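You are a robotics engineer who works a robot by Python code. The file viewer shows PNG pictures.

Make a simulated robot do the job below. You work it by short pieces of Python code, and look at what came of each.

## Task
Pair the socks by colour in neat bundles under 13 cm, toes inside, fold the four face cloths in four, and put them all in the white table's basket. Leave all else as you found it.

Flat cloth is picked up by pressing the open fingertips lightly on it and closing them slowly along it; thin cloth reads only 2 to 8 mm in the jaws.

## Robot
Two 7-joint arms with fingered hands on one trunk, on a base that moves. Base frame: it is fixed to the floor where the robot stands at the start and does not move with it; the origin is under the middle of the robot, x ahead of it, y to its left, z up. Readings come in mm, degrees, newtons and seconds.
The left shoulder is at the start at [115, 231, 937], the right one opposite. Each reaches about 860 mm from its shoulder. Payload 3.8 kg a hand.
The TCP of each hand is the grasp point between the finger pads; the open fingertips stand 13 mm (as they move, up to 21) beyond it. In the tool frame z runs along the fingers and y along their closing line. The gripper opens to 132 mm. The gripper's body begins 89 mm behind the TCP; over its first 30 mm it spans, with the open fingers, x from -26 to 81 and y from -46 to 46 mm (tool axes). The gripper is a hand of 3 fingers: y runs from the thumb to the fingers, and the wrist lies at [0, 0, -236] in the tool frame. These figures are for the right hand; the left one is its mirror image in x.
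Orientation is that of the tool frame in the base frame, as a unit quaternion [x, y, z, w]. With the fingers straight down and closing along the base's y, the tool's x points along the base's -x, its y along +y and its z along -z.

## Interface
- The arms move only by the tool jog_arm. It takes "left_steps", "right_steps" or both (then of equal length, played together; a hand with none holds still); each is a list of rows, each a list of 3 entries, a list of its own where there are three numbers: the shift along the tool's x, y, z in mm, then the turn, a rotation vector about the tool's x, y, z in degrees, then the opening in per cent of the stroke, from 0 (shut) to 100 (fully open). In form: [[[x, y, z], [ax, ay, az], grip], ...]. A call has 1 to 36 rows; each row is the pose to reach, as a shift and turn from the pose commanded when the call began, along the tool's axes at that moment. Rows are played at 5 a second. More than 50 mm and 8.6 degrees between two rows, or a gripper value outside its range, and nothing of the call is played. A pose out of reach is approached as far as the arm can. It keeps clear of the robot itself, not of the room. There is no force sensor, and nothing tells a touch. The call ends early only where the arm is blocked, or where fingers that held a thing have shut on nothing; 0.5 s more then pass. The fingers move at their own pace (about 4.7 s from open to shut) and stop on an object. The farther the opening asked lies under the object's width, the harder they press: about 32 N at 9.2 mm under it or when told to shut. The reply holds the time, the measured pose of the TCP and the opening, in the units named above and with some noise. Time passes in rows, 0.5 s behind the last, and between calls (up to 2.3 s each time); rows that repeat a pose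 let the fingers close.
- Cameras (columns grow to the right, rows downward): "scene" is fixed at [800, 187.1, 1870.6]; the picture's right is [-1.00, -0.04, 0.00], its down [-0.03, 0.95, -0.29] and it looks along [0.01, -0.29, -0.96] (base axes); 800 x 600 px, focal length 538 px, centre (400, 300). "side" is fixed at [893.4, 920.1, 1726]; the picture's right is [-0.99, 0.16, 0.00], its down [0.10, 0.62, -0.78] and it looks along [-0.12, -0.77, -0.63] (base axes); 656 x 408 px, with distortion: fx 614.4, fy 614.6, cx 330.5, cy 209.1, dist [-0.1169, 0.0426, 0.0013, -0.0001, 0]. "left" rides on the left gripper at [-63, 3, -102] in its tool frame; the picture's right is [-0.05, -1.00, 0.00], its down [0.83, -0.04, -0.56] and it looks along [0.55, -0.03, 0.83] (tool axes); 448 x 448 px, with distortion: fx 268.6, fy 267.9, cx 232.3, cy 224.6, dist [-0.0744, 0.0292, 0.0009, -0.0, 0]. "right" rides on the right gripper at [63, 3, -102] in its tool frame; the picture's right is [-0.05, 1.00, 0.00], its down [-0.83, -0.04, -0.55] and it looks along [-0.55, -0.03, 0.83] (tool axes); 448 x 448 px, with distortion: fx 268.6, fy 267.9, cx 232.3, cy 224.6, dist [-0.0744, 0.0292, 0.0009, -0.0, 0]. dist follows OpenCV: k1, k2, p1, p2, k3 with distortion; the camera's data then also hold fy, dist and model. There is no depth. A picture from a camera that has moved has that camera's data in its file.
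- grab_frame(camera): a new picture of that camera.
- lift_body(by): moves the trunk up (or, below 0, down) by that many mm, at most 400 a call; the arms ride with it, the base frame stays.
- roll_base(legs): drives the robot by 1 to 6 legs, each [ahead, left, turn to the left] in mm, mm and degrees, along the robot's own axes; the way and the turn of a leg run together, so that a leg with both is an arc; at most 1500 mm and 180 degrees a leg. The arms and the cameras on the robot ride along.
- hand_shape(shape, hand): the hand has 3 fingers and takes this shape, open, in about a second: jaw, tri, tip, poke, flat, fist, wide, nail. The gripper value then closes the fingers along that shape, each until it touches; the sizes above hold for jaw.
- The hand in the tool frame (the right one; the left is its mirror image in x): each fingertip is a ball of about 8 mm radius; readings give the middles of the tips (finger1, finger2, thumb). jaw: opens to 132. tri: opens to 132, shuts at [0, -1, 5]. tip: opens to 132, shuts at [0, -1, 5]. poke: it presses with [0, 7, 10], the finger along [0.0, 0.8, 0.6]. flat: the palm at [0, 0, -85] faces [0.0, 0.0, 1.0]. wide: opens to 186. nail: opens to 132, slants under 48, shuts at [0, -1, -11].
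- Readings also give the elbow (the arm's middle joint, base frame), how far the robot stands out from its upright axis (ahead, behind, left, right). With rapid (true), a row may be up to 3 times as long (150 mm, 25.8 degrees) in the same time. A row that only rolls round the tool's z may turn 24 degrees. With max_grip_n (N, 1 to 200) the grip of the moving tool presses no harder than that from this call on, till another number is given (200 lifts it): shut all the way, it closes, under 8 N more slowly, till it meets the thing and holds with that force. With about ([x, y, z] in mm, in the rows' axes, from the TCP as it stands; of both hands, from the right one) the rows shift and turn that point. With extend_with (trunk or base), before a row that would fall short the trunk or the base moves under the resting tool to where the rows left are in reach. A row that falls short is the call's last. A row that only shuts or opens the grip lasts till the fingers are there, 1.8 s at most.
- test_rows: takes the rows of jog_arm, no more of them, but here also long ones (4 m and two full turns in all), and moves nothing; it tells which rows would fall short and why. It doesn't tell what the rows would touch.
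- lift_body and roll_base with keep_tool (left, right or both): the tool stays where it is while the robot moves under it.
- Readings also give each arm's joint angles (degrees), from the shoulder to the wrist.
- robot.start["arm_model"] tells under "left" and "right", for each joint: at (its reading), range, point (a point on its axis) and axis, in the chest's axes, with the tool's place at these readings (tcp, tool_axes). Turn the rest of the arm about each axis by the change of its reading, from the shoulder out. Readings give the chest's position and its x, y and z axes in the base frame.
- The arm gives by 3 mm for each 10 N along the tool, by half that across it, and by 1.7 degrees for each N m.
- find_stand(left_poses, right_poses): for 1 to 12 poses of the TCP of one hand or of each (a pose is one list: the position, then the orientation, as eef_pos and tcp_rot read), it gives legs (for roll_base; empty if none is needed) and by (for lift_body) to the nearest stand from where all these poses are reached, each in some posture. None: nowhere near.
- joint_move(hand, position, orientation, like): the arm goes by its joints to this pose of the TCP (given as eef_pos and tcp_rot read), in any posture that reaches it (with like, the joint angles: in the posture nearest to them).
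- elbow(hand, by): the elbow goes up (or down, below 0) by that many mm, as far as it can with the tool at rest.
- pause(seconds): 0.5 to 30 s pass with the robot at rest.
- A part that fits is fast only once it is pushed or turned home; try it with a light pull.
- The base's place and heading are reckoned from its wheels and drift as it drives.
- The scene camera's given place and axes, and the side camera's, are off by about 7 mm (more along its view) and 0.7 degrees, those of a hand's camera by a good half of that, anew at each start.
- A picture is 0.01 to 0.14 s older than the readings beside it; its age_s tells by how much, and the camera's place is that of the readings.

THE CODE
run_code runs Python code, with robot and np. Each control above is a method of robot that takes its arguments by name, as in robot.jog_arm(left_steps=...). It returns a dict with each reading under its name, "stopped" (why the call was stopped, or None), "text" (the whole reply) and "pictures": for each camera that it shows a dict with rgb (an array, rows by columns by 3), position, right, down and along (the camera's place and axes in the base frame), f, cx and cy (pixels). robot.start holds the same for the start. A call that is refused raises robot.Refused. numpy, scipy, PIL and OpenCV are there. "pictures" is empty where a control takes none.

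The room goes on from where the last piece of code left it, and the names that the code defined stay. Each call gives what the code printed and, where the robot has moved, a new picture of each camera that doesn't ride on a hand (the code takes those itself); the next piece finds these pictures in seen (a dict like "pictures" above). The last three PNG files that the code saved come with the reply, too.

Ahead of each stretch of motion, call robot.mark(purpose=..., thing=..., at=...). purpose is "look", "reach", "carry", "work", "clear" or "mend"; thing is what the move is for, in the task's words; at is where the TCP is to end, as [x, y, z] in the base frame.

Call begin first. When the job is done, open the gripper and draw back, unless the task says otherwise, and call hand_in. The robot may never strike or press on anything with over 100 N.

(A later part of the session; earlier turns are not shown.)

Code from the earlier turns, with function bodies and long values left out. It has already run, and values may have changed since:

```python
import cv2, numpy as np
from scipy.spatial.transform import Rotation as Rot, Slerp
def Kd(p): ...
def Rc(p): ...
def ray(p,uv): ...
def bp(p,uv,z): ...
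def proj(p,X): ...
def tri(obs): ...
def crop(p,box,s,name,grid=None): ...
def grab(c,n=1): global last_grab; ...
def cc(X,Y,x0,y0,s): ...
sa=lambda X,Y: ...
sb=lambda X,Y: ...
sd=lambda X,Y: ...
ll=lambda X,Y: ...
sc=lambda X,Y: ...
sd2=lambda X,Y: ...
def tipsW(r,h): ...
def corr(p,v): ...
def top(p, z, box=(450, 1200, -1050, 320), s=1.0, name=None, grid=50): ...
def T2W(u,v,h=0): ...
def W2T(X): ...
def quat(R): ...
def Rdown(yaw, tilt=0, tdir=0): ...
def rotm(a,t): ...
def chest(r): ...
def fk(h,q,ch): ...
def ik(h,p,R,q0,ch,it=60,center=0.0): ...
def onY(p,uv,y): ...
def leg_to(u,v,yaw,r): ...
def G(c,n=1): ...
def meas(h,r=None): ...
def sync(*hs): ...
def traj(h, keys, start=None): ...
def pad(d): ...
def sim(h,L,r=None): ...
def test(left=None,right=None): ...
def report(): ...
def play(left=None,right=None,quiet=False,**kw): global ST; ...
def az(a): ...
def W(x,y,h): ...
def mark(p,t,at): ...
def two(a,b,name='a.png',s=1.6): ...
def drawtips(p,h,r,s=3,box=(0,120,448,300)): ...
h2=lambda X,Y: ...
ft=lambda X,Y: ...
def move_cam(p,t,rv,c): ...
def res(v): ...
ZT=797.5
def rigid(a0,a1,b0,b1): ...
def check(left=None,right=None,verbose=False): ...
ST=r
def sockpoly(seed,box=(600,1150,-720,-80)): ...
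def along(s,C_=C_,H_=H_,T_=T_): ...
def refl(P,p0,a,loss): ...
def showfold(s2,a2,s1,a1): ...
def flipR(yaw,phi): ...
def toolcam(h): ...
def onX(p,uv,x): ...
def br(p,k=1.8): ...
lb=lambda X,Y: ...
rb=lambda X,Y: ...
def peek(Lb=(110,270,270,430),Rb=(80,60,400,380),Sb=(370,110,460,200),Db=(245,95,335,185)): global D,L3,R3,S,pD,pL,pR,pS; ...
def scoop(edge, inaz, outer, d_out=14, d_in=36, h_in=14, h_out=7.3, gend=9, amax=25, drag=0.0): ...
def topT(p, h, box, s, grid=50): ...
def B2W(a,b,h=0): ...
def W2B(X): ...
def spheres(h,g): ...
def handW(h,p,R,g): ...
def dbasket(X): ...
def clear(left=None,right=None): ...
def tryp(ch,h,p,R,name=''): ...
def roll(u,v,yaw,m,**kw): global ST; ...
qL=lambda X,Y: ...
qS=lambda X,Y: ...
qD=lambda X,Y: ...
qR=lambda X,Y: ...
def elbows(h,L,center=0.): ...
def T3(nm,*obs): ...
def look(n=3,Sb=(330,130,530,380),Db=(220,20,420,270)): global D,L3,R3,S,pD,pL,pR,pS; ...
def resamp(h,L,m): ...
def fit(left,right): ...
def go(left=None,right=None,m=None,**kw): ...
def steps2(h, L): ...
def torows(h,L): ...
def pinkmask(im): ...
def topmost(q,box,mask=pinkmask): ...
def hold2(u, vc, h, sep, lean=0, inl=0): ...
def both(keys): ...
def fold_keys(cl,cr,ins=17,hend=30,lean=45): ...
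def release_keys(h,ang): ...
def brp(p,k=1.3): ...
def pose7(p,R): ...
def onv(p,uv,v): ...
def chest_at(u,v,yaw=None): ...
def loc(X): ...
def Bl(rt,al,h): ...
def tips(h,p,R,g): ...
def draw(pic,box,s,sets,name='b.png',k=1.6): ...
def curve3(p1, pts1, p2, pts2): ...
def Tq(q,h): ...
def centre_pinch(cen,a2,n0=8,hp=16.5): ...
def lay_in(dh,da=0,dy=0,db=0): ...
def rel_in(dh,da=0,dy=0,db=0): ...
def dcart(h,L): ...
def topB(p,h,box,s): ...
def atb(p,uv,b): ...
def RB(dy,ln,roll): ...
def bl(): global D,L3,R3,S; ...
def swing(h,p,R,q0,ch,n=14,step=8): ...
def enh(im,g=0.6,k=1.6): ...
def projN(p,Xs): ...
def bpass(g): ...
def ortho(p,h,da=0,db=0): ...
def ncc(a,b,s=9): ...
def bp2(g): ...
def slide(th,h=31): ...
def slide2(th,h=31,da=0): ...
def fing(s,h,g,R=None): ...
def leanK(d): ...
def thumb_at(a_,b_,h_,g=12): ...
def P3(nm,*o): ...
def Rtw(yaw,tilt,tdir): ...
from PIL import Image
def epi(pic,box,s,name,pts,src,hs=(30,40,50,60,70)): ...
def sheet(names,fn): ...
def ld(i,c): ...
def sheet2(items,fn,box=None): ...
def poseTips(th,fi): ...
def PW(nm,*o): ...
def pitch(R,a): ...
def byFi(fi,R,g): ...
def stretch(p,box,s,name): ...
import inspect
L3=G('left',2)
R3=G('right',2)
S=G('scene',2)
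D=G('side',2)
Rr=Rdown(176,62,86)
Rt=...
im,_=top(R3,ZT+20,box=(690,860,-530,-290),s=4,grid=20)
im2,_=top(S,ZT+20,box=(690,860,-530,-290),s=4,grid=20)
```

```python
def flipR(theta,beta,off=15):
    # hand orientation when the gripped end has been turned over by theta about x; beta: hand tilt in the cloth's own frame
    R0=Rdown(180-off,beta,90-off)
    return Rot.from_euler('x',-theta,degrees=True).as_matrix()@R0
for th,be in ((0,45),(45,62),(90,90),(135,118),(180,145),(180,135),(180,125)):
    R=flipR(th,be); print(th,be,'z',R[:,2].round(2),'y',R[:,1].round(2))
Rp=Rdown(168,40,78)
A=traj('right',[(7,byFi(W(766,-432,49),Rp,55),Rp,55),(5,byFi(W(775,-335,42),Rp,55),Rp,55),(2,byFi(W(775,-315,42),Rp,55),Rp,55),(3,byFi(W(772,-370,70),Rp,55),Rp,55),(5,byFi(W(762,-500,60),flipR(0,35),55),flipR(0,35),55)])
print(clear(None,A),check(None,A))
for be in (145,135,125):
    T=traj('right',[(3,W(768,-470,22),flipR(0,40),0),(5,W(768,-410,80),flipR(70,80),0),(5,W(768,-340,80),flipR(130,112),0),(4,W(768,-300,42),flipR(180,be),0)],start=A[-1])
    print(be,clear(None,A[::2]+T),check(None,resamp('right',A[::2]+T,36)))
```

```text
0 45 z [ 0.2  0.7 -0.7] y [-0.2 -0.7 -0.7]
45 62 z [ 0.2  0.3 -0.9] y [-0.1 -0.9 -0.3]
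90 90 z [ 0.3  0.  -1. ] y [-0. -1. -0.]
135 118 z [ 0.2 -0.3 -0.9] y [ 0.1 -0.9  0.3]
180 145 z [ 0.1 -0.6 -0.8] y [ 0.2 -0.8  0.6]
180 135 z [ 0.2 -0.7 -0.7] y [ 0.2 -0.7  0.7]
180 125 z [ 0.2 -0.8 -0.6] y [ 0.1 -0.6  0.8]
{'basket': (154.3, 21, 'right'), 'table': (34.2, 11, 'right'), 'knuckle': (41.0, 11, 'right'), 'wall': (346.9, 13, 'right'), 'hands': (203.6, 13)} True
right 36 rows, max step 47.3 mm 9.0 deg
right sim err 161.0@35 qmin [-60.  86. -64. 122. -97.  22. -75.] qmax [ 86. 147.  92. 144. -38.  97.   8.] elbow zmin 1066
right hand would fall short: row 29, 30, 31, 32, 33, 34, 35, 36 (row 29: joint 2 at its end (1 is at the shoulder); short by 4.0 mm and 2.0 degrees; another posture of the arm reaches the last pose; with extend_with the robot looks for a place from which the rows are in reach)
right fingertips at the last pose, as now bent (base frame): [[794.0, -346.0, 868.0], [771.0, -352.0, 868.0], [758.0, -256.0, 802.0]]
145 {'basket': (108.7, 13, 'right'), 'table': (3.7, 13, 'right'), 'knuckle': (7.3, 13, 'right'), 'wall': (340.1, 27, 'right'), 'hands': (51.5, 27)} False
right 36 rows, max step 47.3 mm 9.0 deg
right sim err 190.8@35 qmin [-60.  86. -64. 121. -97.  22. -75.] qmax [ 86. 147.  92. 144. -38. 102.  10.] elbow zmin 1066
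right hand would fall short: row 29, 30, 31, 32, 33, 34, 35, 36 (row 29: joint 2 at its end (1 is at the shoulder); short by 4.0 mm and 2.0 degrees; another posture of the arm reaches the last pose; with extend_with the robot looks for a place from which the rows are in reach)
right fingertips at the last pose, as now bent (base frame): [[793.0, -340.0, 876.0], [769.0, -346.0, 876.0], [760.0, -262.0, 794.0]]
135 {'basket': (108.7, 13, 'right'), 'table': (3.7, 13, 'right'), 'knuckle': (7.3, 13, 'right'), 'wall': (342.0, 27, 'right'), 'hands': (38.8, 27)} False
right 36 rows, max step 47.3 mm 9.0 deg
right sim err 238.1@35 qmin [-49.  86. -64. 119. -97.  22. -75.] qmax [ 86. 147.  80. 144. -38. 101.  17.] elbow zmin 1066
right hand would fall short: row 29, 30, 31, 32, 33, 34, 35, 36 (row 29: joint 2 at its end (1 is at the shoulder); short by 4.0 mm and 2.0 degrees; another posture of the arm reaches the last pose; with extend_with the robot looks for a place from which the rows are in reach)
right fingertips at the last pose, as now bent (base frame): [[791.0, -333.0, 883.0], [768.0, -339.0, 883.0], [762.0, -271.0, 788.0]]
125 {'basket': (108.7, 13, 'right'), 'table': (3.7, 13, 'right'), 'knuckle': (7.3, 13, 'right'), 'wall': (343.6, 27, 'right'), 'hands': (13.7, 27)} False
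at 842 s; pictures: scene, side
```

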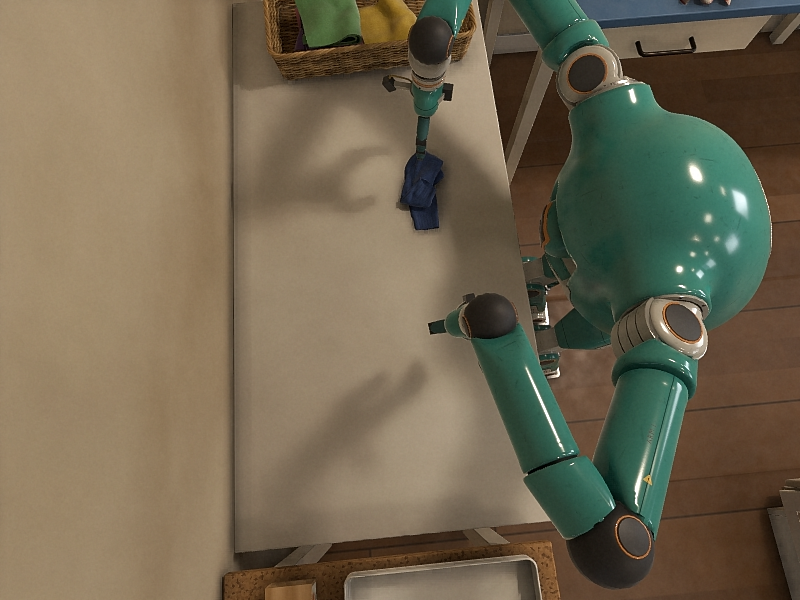

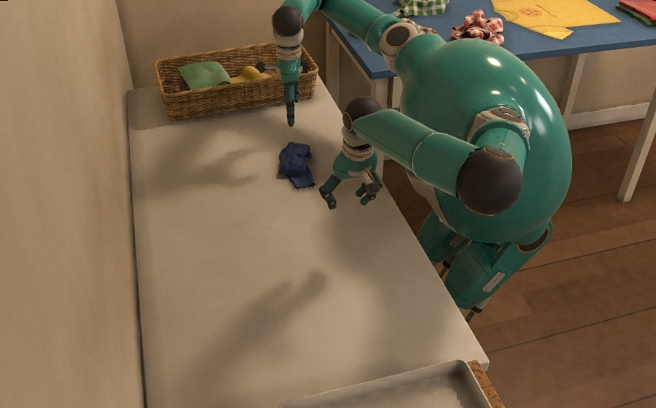

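```python
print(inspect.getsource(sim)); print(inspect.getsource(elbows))
for be in (180,170,162,155):
    T=traj('right',[(3,W(768,-470,22),flipR(0,40),0),(5,W(768,-410,80),flipR(70,85),0),(5,W(768,-340,80),flipR(130,132),0),(4,W(768,-300,42),flipR(180,be),0)],start=A[-1])
    print(be,check(None,resamp('right',A[::2]+T,36)))
def flipRL(theta,beta,off=15):
    # left hand: the thumb is the outer digit (toward -y)
    return Rot.from_euler('x',-theta,degrees=True).as_matrix()@Rdown(-off,beta,90-off)
for fn,nm in ((flipRL,'thumb outer'),(flipR,'fingers outer')):
  for be in (40,30,20,10):
    T=traj('left',[(16,W(768,-400,120),fn(0,be/2),50),(6,W(768,-470,22),fn(0,be),50)])
    print(nm,be,check(T,None))
```

```text
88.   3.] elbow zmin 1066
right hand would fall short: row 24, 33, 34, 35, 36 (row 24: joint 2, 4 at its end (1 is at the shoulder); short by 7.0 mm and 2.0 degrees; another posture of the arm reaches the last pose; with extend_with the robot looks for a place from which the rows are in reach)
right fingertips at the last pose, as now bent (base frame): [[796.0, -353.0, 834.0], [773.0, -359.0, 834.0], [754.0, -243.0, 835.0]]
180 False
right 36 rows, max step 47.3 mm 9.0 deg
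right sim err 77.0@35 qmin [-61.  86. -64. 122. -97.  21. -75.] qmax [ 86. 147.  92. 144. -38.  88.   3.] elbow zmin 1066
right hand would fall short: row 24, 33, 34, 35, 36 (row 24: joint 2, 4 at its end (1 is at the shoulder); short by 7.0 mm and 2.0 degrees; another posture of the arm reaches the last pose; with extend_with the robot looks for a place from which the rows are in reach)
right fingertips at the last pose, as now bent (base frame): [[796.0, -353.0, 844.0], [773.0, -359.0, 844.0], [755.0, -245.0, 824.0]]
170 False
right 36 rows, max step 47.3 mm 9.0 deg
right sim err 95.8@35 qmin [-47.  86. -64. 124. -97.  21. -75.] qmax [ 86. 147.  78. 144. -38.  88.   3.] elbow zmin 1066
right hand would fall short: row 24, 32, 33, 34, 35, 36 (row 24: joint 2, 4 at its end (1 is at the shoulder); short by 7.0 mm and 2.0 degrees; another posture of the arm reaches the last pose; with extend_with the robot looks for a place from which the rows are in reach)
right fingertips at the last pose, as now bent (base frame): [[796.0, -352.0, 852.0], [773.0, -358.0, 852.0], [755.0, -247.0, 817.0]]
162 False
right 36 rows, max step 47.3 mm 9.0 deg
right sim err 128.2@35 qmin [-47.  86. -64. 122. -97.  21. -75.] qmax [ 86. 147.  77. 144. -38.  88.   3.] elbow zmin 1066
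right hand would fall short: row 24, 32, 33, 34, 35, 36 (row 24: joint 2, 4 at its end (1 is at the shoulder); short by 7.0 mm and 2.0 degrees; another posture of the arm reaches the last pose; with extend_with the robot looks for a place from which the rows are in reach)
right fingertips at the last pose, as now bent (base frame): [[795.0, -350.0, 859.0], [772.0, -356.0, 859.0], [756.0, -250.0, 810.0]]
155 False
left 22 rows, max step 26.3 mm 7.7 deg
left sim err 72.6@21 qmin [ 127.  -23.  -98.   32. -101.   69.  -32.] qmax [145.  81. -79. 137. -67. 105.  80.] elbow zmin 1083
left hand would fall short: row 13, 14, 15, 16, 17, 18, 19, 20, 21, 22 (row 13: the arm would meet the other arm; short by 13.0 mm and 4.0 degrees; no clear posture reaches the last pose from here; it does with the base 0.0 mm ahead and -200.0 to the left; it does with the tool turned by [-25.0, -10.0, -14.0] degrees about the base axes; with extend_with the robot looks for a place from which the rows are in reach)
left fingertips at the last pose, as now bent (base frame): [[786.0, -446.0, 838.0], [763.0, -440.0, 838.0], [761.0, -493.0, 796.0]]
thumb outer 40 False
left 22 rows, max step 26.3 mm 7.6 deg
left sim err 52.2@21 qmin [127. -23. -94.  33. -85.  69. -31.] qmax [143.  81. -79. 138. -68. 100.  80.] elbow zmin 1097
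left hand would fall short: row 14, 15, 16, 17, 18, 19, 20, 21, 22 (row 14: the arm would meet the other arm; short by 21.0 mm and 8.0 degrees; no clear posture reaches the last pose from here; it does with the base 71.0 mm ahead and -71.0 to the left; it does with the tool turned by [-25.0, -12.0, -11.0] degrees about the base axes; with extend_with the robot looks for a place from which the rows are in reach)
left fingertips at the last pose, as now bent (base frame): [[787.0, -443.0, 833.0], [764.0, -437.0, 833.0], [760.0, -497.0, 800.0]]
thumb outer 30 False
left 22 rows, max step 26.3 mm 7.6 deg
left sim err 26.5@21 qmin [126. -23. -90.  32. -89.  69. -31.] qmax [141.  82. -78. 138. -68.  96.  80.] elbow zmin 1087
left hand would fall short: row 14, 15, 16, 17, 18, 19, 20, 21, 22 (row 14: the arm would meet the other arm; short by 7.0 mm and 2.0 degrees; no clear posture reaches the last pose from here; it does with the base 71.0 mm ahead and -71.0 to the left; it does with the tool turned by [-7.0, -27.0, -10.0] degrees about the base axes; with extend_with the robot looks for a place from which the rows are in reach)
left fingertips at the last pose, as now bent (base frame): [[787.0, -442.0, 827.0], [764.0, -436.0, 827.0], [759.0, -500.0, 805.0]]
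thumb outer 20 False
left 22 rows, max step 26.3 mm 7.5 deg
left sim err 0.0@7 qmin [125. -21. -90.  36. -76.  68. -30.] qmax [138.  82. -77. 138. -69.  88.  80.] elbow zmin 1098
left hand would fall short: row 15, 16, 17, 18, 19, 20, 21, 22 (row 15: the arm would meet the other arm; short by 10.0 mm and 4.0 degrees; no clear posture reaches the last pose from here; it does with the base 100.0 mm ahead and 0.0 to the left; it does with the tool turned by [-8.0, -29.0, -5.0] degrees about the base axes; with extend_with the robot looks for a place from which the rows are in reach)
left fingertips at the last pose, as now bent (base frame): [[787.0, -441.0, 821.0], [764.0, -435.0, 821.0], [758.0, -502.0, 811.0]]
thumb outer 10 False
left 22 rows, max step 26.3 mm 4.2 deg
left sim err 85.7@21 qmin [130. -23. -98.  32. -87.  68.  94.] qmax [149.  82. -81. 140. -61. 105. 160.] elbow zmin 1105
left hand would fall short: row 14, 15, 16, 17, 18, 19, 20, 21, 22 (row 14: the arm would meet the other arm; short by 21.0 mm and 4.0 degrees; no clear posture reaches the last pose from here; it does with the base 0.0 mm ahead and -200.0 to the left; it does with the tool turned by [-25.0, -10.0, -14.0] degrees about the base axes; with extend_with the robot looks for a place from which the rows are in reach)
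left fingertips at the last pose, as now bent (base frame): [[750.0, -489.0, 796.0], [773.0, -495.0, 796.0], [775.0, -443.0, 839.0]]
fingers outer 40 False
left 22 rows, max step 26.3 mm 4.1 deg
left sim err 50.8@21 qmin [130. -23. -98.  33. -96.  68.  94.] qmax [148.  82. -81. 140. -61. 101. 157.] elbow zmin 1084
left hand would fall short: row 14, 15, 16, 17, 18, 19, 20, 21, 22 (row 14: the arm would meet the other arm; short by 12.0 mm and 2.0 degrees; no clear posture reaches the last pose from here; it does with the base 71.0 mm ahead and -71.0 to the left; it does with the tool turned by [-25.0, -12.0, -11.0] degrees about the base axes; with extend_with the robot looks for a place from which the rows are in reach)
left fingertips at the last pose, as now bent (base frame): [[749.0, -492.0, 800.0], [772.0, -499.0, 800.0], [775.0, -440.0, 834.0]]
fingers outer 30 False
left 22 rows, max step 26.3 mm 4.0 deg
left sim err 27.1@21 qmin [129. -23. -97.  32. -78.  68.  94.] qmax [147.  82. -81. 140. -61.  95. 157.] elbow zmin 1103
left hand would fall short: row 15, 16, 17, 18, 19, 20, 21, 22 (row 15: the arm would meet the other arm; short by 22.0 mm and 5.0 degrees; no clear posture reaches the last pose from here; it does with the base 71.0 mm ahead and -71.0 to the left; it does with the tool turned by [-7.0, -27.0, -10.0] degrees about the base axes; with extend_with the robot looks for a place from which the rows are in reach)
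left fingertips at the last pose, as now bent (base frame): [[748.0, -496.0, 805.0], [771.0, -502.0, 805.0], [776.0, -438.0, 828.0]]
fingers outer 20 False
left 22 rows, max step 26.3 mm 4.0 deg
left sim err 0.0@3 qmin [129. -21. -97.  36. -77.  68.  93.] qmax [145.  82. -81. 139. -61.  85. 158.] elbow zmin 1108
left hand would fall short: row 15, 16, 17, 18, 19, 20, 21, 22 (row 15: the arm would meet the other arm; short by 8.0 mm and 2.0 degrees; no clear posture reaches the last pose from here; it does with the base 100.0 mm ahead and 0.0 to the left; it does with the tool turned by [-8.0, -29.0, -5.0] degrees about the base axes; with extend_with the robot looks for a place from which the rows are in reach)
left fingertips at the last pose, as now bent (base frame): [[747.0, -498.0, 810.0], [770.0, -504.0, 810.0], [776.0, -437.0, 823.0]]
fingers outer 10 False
at 842 s; pictures: scene, side
```

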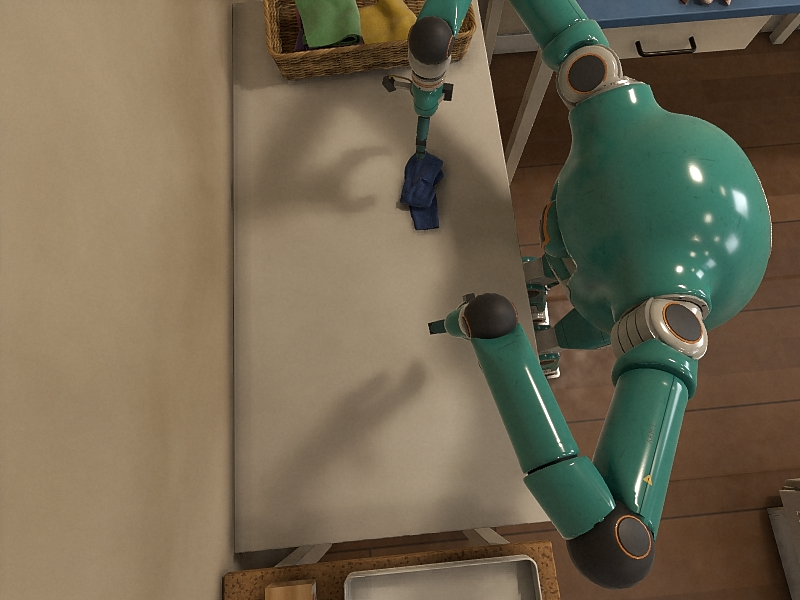

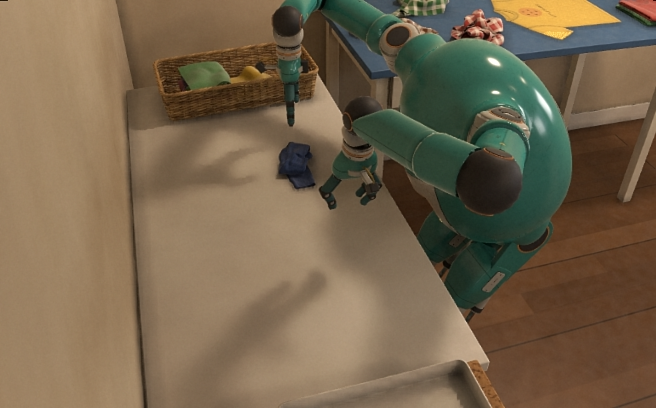

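```python
def Rlean(yaw,ty,tx):
    # ty: fingers lean toward +y, tx: fingers lean toward +x
    return Rot.from_euler('y',-tx,degrees=True).as_matrix()@Rot.from_euler('x',ty,degrees=True).as_matrix()@Rdown(yaw)
ch=chest(ST)
def reach(h,L):
    q=np.array(ST[h+'_joint angles']); E=[]
    for p,R,g in L:
        q,e,pts=ik(h,p,R,q,ch,it=25,center=.1); E.append(e)
    return max(E),q,pts[3]
for tx in (0,-10,-20):
  for ty in (0,-10,-20,-30,-40):
    T=traj('right',[(6,W(768,-470,22),Rlean(170,40,0),0),(8,W(768,-380,85),Rlean(178,(40+ty)/2,tx),0),(8,W(768,-300,45),Rlean(185,ty,tx),0)])
    e,q,el=reach('right',T); print('R',tx,ty,round(e,1),q.round(),el.round())
for tx in (0,10,20):
  for ty in (10,20,30,40):
    T=traj('left',[(16,W(768,-400,120),Rlean(-5,ty/2,tx),50),(6,W(768,-470,22),Rlean(-10,ty,tx),50)])
    e,q,el=reach('left',T); print('L',tx,ty,round(e,1),q.round(),el.round())
```

```text
R 0 0 0.0 [112.  62. -81. 129. -88.  81.   4.] [ 784. -595. 1123.]
R 0 -10 0.0 [120.  55. -90. 124. -84.  85.   6.] [ 797. -547. 1150.]
R 0 -20 0.0 [126.  46. -97. 118. -79.  89.   7.] [ 803. -498. 1168.]
R 0 -30 0.0 [ 130.   38. -103.  112.  -74.   92.    7.] [ 801. -448. 1179.]
R 0 -40 0.0 [ 133.   30. -109.  105.  -69.   96.    6.] [ 794. -400. 1182.]
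R -10 0 0.0 [111.  62. -82. 121. -77.  81.  -6.] [ 785. -594. 1121.]
R -10 -10 0.0 [119.  55. -90. 116. -75.  85.  -4.] [ 798. -549. 1143.]
R -10 -20 0.0 [124.  47. -97. 111. -71.  89.  -3.] [ 804. -501. 1160.]
R -10 -30 0.0 [ 129.   39. -103.  105.  -68.   93.   -4.] [ 804. -453. 1170.]
R -10 -40 0.0 [ 131.   30. -109.   99.  -64.   97.   -5.] [ 798. -405. 1174.]
R -20 0 0.0 [111.  60. -84. 112. -67.  82. -14.] [ 788. -588. 1118.]
R -20 -10 0.0 [118.  53. -91. 108. -66.  87. -13.] [ 800. -544. 1137.]
R -20 -20 0.0 [123.  46. -98. 103. -63.  91. -13.] [ 806. -498. 1152.]
R -20 -30 0.0 [ 127.   38. -104.   98.  -61.   95.  -14.] [ 806. -451. 1161.]
R -20 -40 0.0 [ 130.   30. -110.   93.  -58.   99.  -16.] [ 800. -404. 1164.]
L 0 10 0.5 [133. -23. -90.  30. -74.  90. -29.] [ 646. -240. 1091.]
L 0 20 29.5 [134. -23. -92.  31. -74.  93. -26.] [ 644. -242. 1098.]
L 0 30 55.2 [ 137.  -23. -100.   33.  -67.   95.  -24.] [ 642. -243. 1104.]
L 0 40 82.9 [ 137.  -23. -100.   34.  -70.   99.  -22.] [ 643. -243. 1103.]
L 10 10 0.0 [134. -19. -90.  46. -82.  86. -15.] [ 661. -225. 1106.]
L 10 20 27.0 [138. -23. -97.  37. -75.  90. -17.] [ 641. -244. 1108.]
L 10 30 57.4 [135. -23. -92.  36. -83.  97. -15.] [ 643. -242. 1100.]
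L 10 40 94.6 [137. -23. -96.  33. -80. 100. -13.] [ 641. -244. 1107.]
L 20 10 0.0 [135. -18. -91.  56. -91.  84.  -4.] [ 662. -223. 1114.]
L 20 20 26.0 [132. -23. -87.  43. -97.  96.  -7.] [ 647. -239. 1089.]
L 20 30 55.7 [135. -23. -91.  41. -91.  98.  -6.] [ 643. -243. 1102.]
L 20 40 87.8 [136. -23. -98.  41. -82. 101.  -4.] [ 643. -243. 1102.]
at 842 s; pictures: none, as the robot has not moved
```

```python
Rp=Rlean(170,38,-5)
A=traj('right',[(7,byFi(W(766,-432,49),Rp,55),Rp,55),(5,byFi(W(775,-335,42),Rp,55),Rp,55),(2,byFi(W(775,-315,42),Rp,55),Rp,55),(3,byFi(W(772,-370,70),Rp,55),Rp,55),(5,byFi(W(762,-500,60),Rlean(166,25,0),55),Rlean(166,25,0),55)])
print(clear(None,A),check(None,A,True))
for tx in (0,-10):
  for ty in (-20,-35):
    T=traj('right',[(3,W(768,-470,22),Rlean(166,35,0),0),(5,W(768,-410,80),Rlean(174,12,tx),0),(5,W(768,-340,80),Rlean(182,ty*.6,tx),0),(4,W(768,-300,42),Rlean(188,ty,tx),0)],start=A[-1])
    print(tx,ty,check(None,resamp('right',A[::2]+T,36)),clear(None,T)['hands'])
```

```text
right 22 rows, max step 31.1 mm 5.5 deg
right sim err 0.0@10 qmin [ 61.  81. -51. 130. -78.  47. -43.] qmax [ 85. 116. -43. 134. -51.  87.  -9.] elbow zmin 1062
every row is in reach
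right fingertips at the last pose, as now bent (base frame): [[770.0, -523.0, 847.0], [746.0, -517.0, 849.0], [786.0, -417.0, 897.0]]
{'basket': (167.6, 21, 'right'), 'table': (31.9, 11, 'right'), 'knuckle': (39.7, 13, 'right'), 'wall': (321.6, 13, 'right'), 'hands': (205.3, 13)} True
0 -20 True (103.3, 16)
0 -35 True (62.0, 16)
-10 -20 True (122.5, 16)
-10 -35 True (83.8, 16)
at 842 s; pictures: scene, side
```

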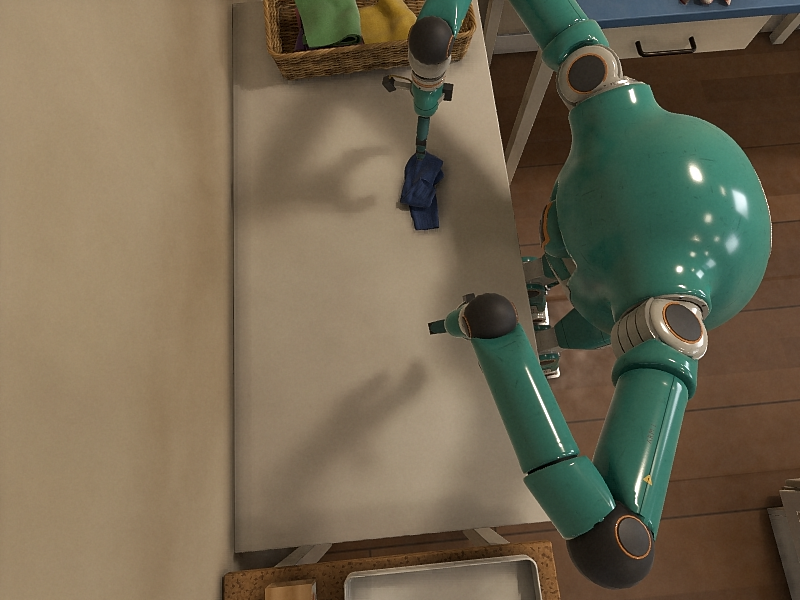

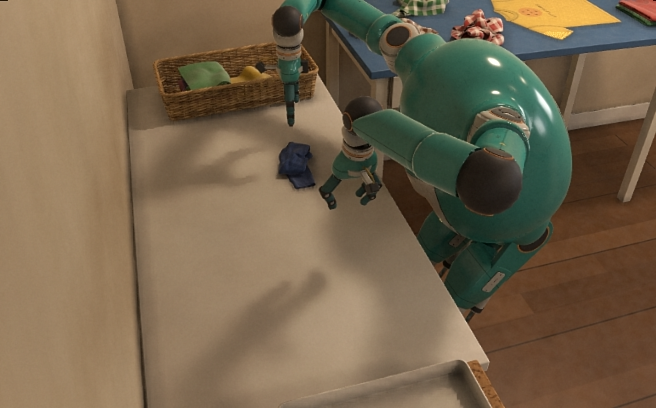

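```python
A=traj('right',[(8,byFi(W(766,-428,49),Rp,55),Rp,55),(6,byFi(W(772,-340,42),Rp,55),Rp,55),(2,byFi(W(772,-318,42),Rp,55),Rp,55),(3,byFi(W(772,-335,72),Rp,55),Rp,55)])
r=go(None,A,('mend','blue socks'))
peek(Lb=(160,220,280,340),Rb=(60,60,400,400),Sb=(375,140,480,245),Db=(260,130,335,205))
```

```text
clear {'basket': (188.0, 7, 'right'), 'table': (31.9, 13, 'right'), 'knuckle': (39.7, 15, 'right'), 'wall': (324.9, 15, 'right'), 'hands': (207.3, 15)}
left T [ 166.2 -363.1  145.8] W [700.6 -59.9 943.3] err [0.6 0.1 0.8] rot 0.4 w 48.4 tips [[-12.7, 32.7, 4.5], [12.4, 34.1, 5.3], [-0.3, -34.1, 4.2]] q [135.  86. -92. 140. -68.  66.  85.] elb [565.2, 266.9, 1213.0]
right T [ 213.1 -621.9   96.5] W [ 781.5 -310.2  894. ] err [ 1.1  0.5 -0.6] rot 0.5 w 55.2 tips [[11.9, 36.2, 5.3], [-12.2, 35.5, 4.9], [-0.7, -35.5, 3.9]] q [ 78.  87. -49. 132. -71.  54. -12.] elb [677.1, -730.1, 1089.0]
t 845.9 chest [413.1, -237.7, 1079.5]
at 846 s; pictures: scene, side, a.png, b.png
```

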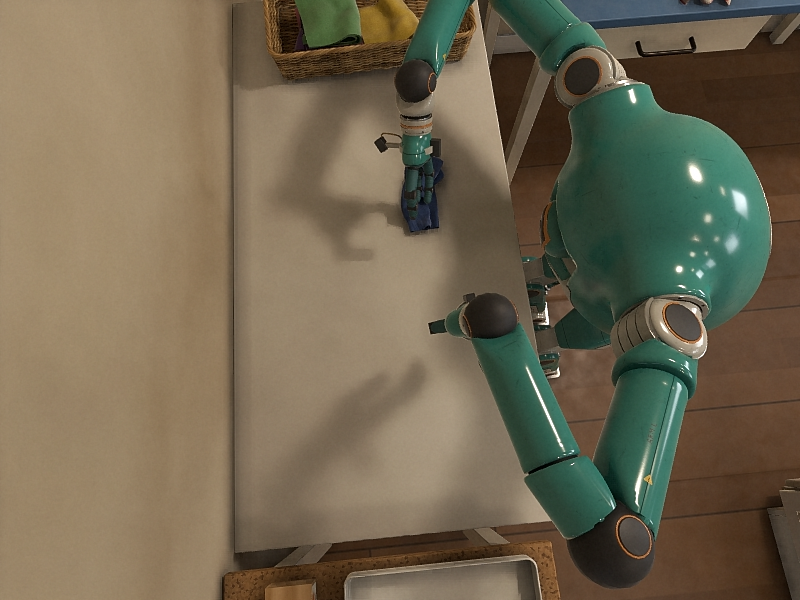

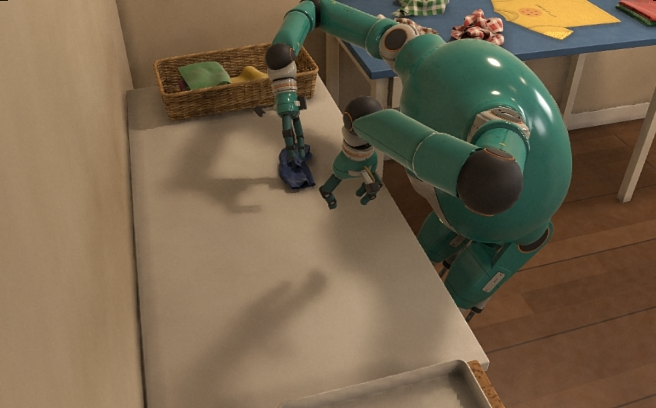

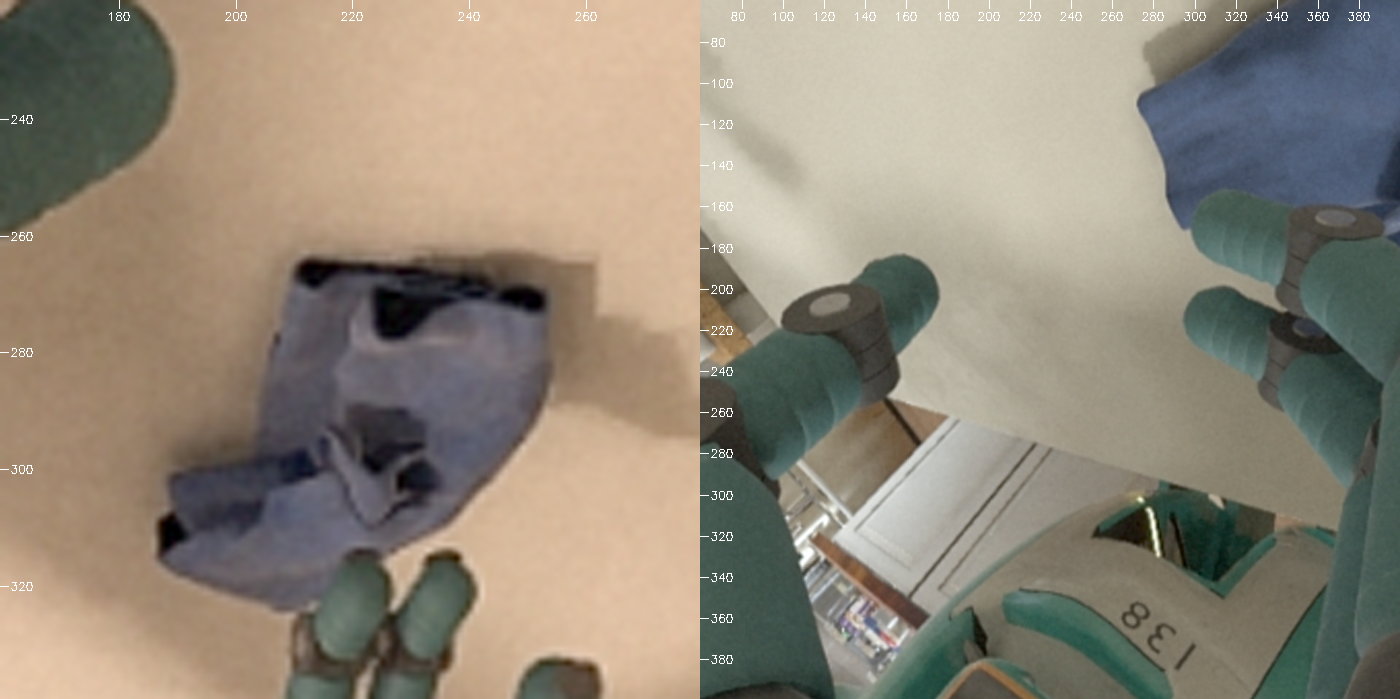

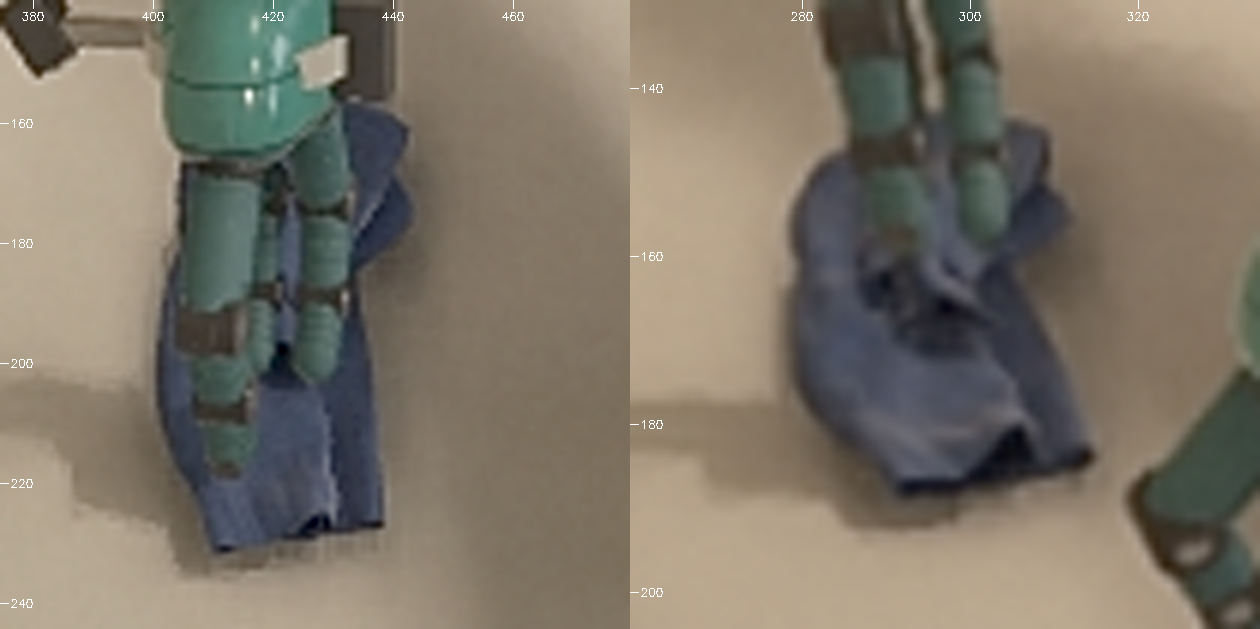

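```python
A=traj('right',[(6,W(768,-440,105),Rlean(168,18,0),55)])
r=go(None,A,('reach','blue socks'))
peek(Lb=(160,220,280,340),Rb=(40,0,400,300),Sb=(375,140,480,245),Db=(260,130,335,205))
im,_=top(R3,ZT+20,box=(690,860,-530,-270),s=4,grid=20); im2,_=top(S,ZT+20,box=(690,860,-530,-270),s=4,grid=20)
Image.fromarray(np.vstack([br({'rgb':im},1.4),br({'rgb':im2},1.4)])).save('c.png')
```

```text
clear {'basket': (204.0, 5, 'right'), 'table': (64.5, 0, 'right'), 'knuckle': (73.4, 0, 'right'), 'wall': (331.4, 0, 'right'), 'hands': (229.8, 0)}
left T [ 166.3 -363.   145.8] W [700.6 -59.8 943.3] err [0.6 0.2 0.8] rot 0.3 w 48.4 tips [[-12.7, 32.7, 4.5], [12.4, 34.1, 5.3], [-0.3, -34.1, 4.2]] q [135.  86. -92. 140. -68.  66.  85.] elb [565.2, 266.9, 1213.0]
right T [ 183.7 -749.5  104.5] W [ 769.3 -440.6  902. ] err [ 1.3 -0.6 -0.5] rot 0.4 w 55.2 tips [[11.9, 36.2, 5.3], [-12.2, 35.5, 4.9], [-0.7, -35.5, 3.9]] q [ 77. 107. -45. 136. -67.  66. -20.] elb [600.1, -759.0, 1161.1]
t 847.4 chest [413.1, -237.7, 1079.6]
at 847 s; pictures: scene, side, a.png, b.png, c.png
```

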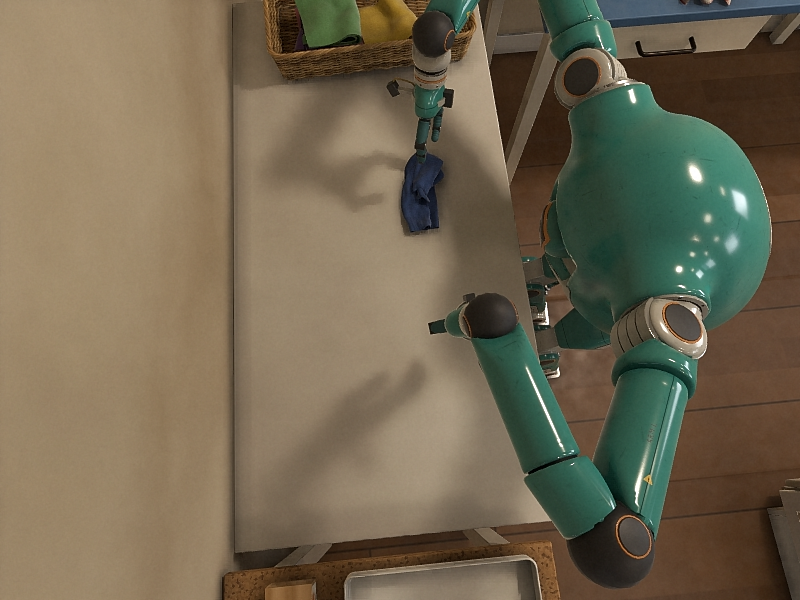

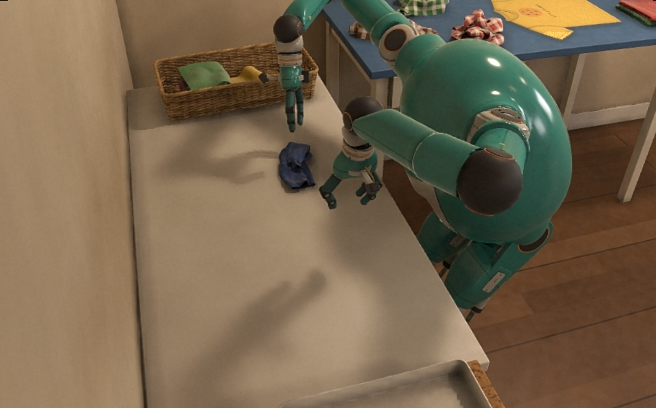

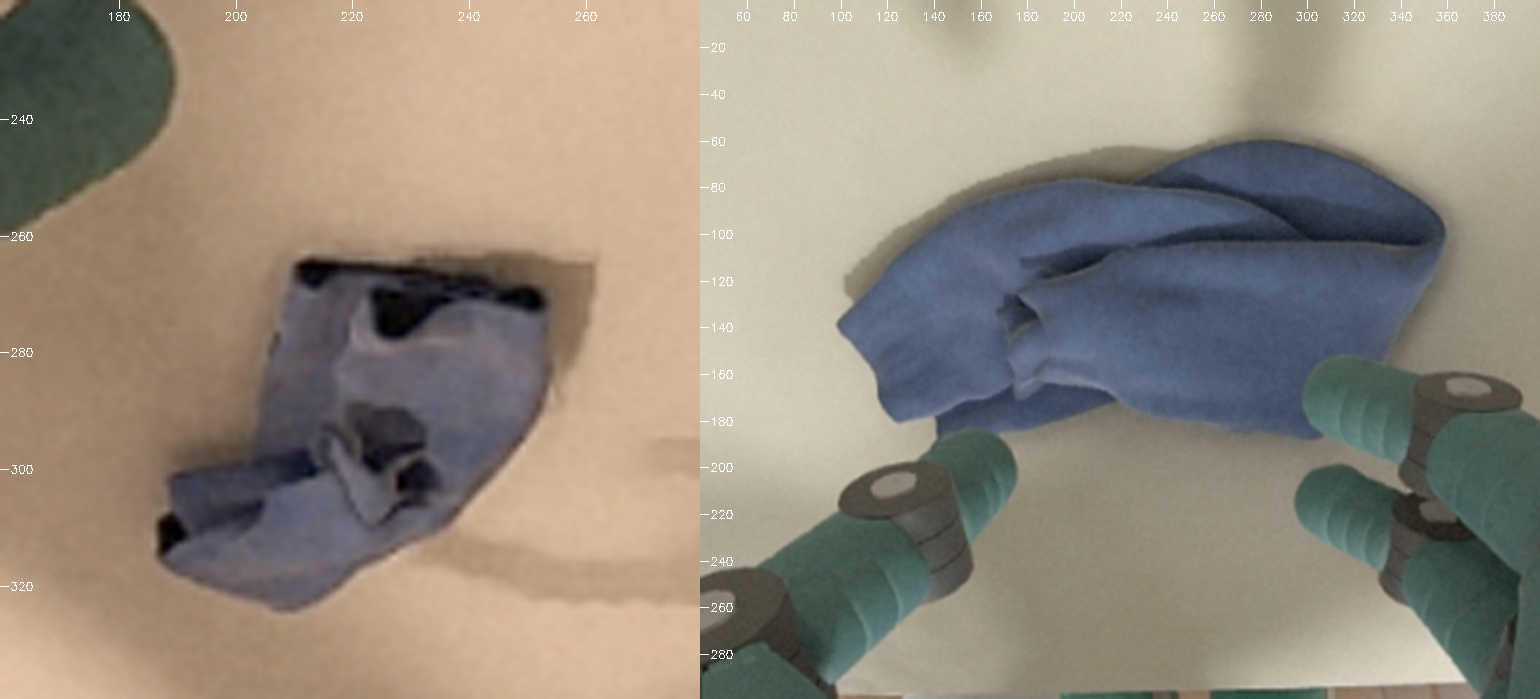

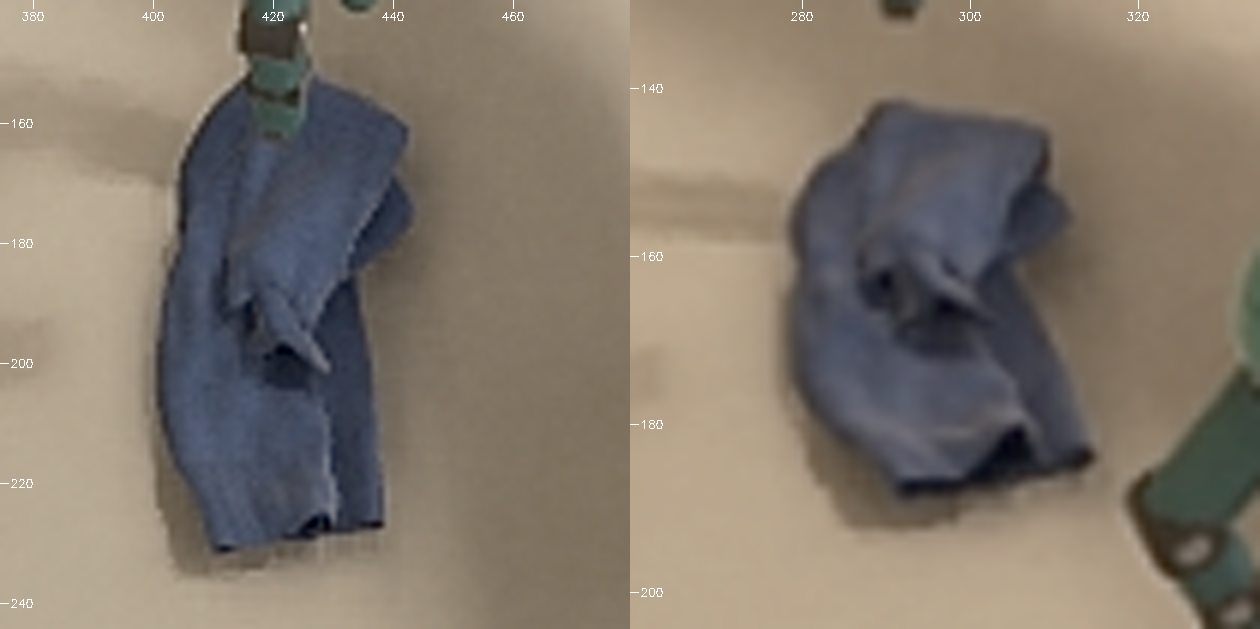

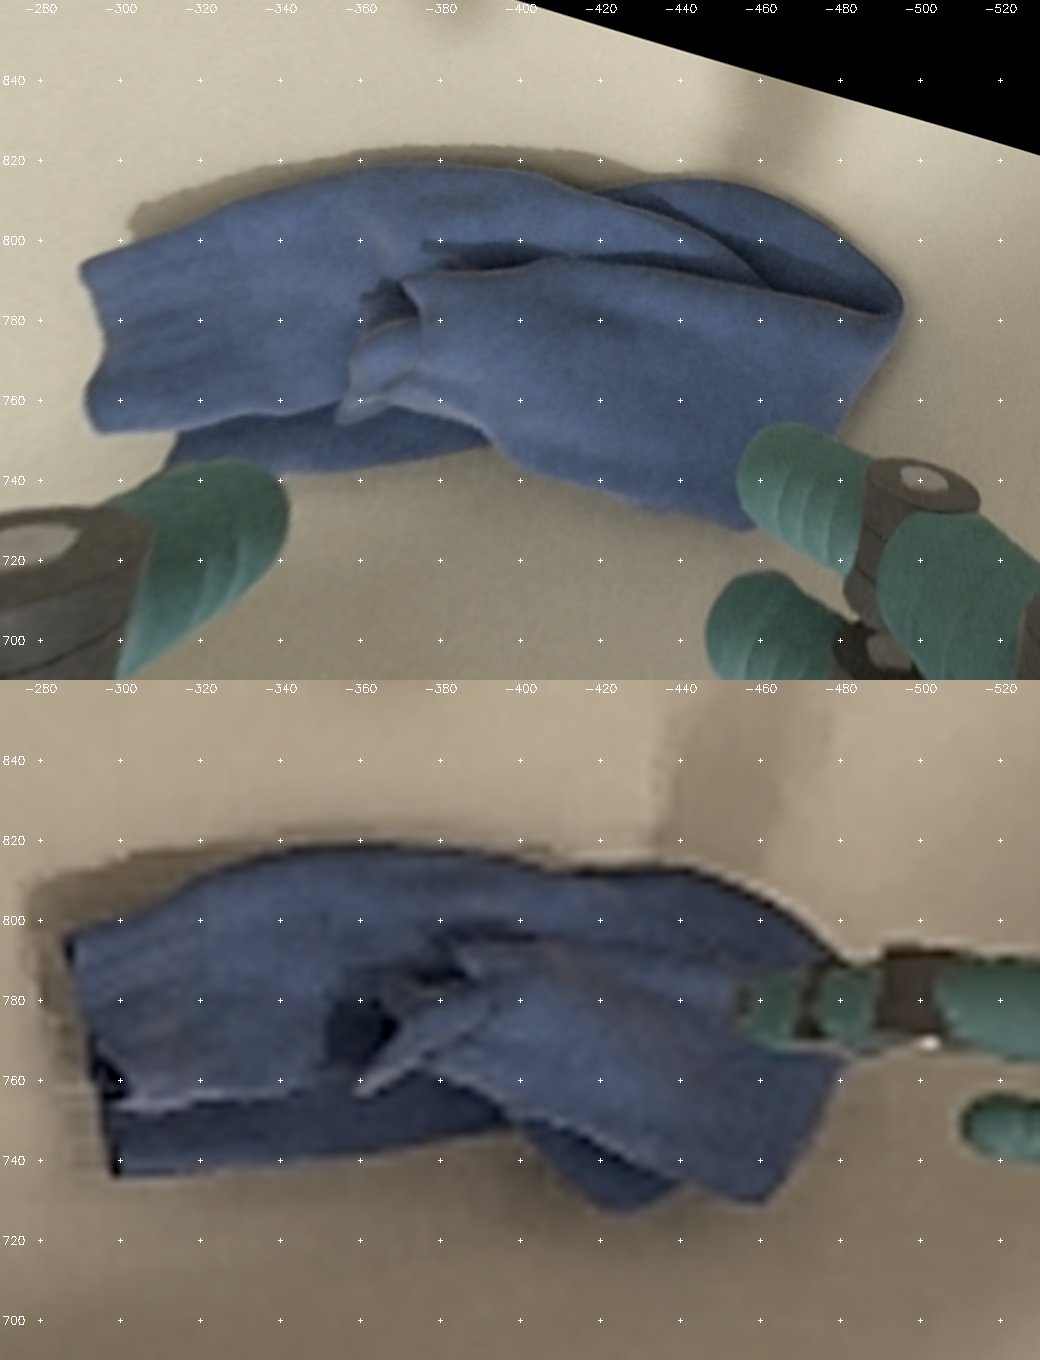

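```python
Sx=scoop(W(760,-481,0),72,'fingers',d_out=20,d_in=45,h_in=21,h_out=8.5,gend=12,amax=30)
p0,R0,g0=Sx[0]; print(g0,len(Sx),[(t-[0,0,ZT]).round() for t in tips('right',*Sx[0])],[(t-[0,0,ZT]).round() for t in tips('right',Sx[-1][0],Sx[-1][1],12)],(Sx[-1][0]-[0,0,ZT]).round())
A=traj('right',[(4,p0+[0,0,42],R0,g0),(4,p0,R0,g0)])
T=traj('right',[(5,W(768,-425,68),Rlean(168,18,-3),0),(5,W(768,-375,92),Rlean(176,0,-6),0),(5,W(768,-335,75),Rlean(184,-22,-6),0),(4,W(768,-312,48),Rlean(190,-36,-6),0)],start=Sx[-1])
print(clear(None,A+Sx+T),check(None,resamp('right',A+Sx[::3]+T,36),True))
```

```text
49.691011474368636 14 [array([ 765., -504.,    8.]), array([ 742., -496.,    8.]), array([ 774., -438.,   22.])] [array([ 778., -466.,    8.]), array([ 755., -458.,    8.]), array([ 774., -438.,   22.])] [ 769. -452.   19.]
right 36 rows, max step 14.2 mm 5.7 deg
right sim err 0.0@4 qmin [  50.   36. -105.  106.  -89.   37.  -18.] qmax [130. 112. -32. 140. -69.  96.   2.] elbow zmin 1086
every row is in reach
right fingertips at the last pose, as now bent (base frame): [[789.0, -342.0, 858.0], [766.0, -345.0, 863.0], [761.0, -286.0, 821.0]]
{'basket': (171.9, 17, 'right'), 'table': (0.8, 16, 'right'), 'knuckle': (10.9, 17, 'right'), 'wall': (317.0, 40, 'right'), 'hands': (79.3, 40)} True
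at 847 s; pictures: scene, side
```

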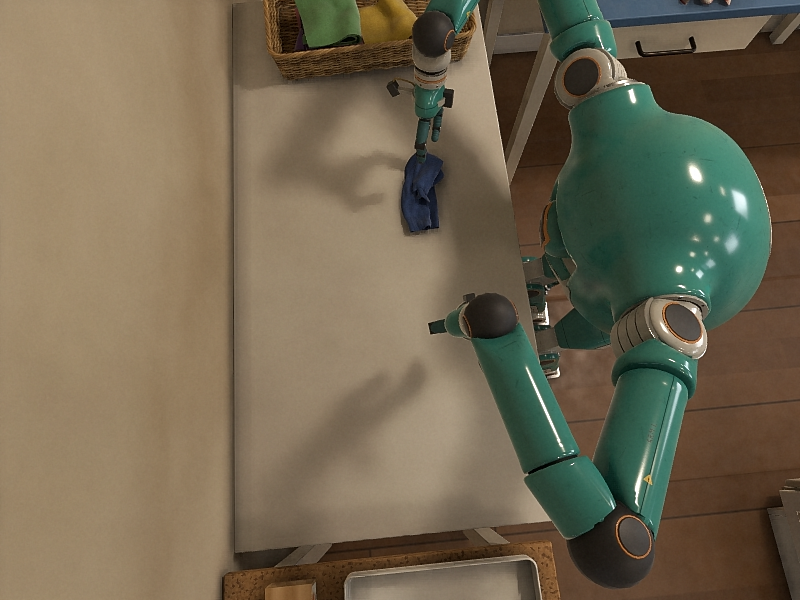

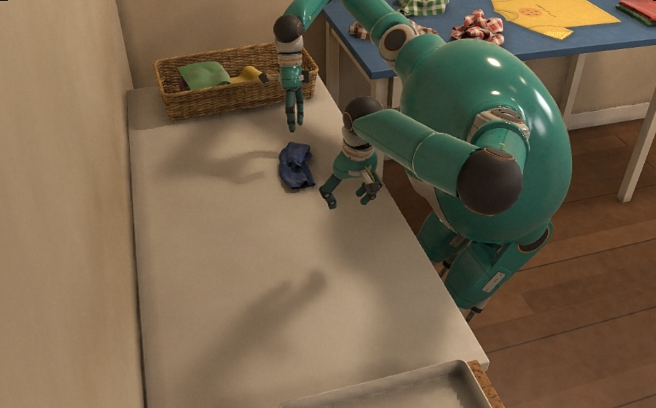

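```python
r=go(None,A+Sx,('reach','blue socks'),max_grip_n=15)
peek(Lb=(160,220,280,340),Rb=(40,0,400,360),Sb=(375,140,480,245),Db=(260,130,335,205))
```

```text
clear {'basket': (171.9, 17, 'right'), 'table': (0.8, 16, 'right'), 'knuckle': (10.9, 17, 'right'), 'wall': (363.6, 0, 'right'), 'hands': (324.9, 0)}
left T [ 166.1 -363.   145.9] W [700.5 -59.9 943.4] err [0.5 0.1 0.9] rot 0.4 w 48.4 tips [[-12.7, 32.7, 4.5], [12.4, 34.1, 5.3], [-0.3, -34.1, 4.2]] q [135.  86. -92. 140. -68.  66.  85.] elb [565.2, 266.9, 1213.0]
right T [ 183.6 -761.5   19. ] W [ 770.8 -452.5  816.5] err [ 1.5 -0.2 -0.4] rot 0.3 w 8.6 tips [[11.8, 8.6, 4.1], [-11.8, 10.3, 4.5], [-0.2, -7.8, 2.4]] q [ 61. 111. -54. 140. -84.  38. -17.] elb [580.0, -765.0, 1164.9]
t 852.3 chest [413.1, -237.8, 1079.6]
at 852 s; pictures: scene, side, a.png, b.png
```

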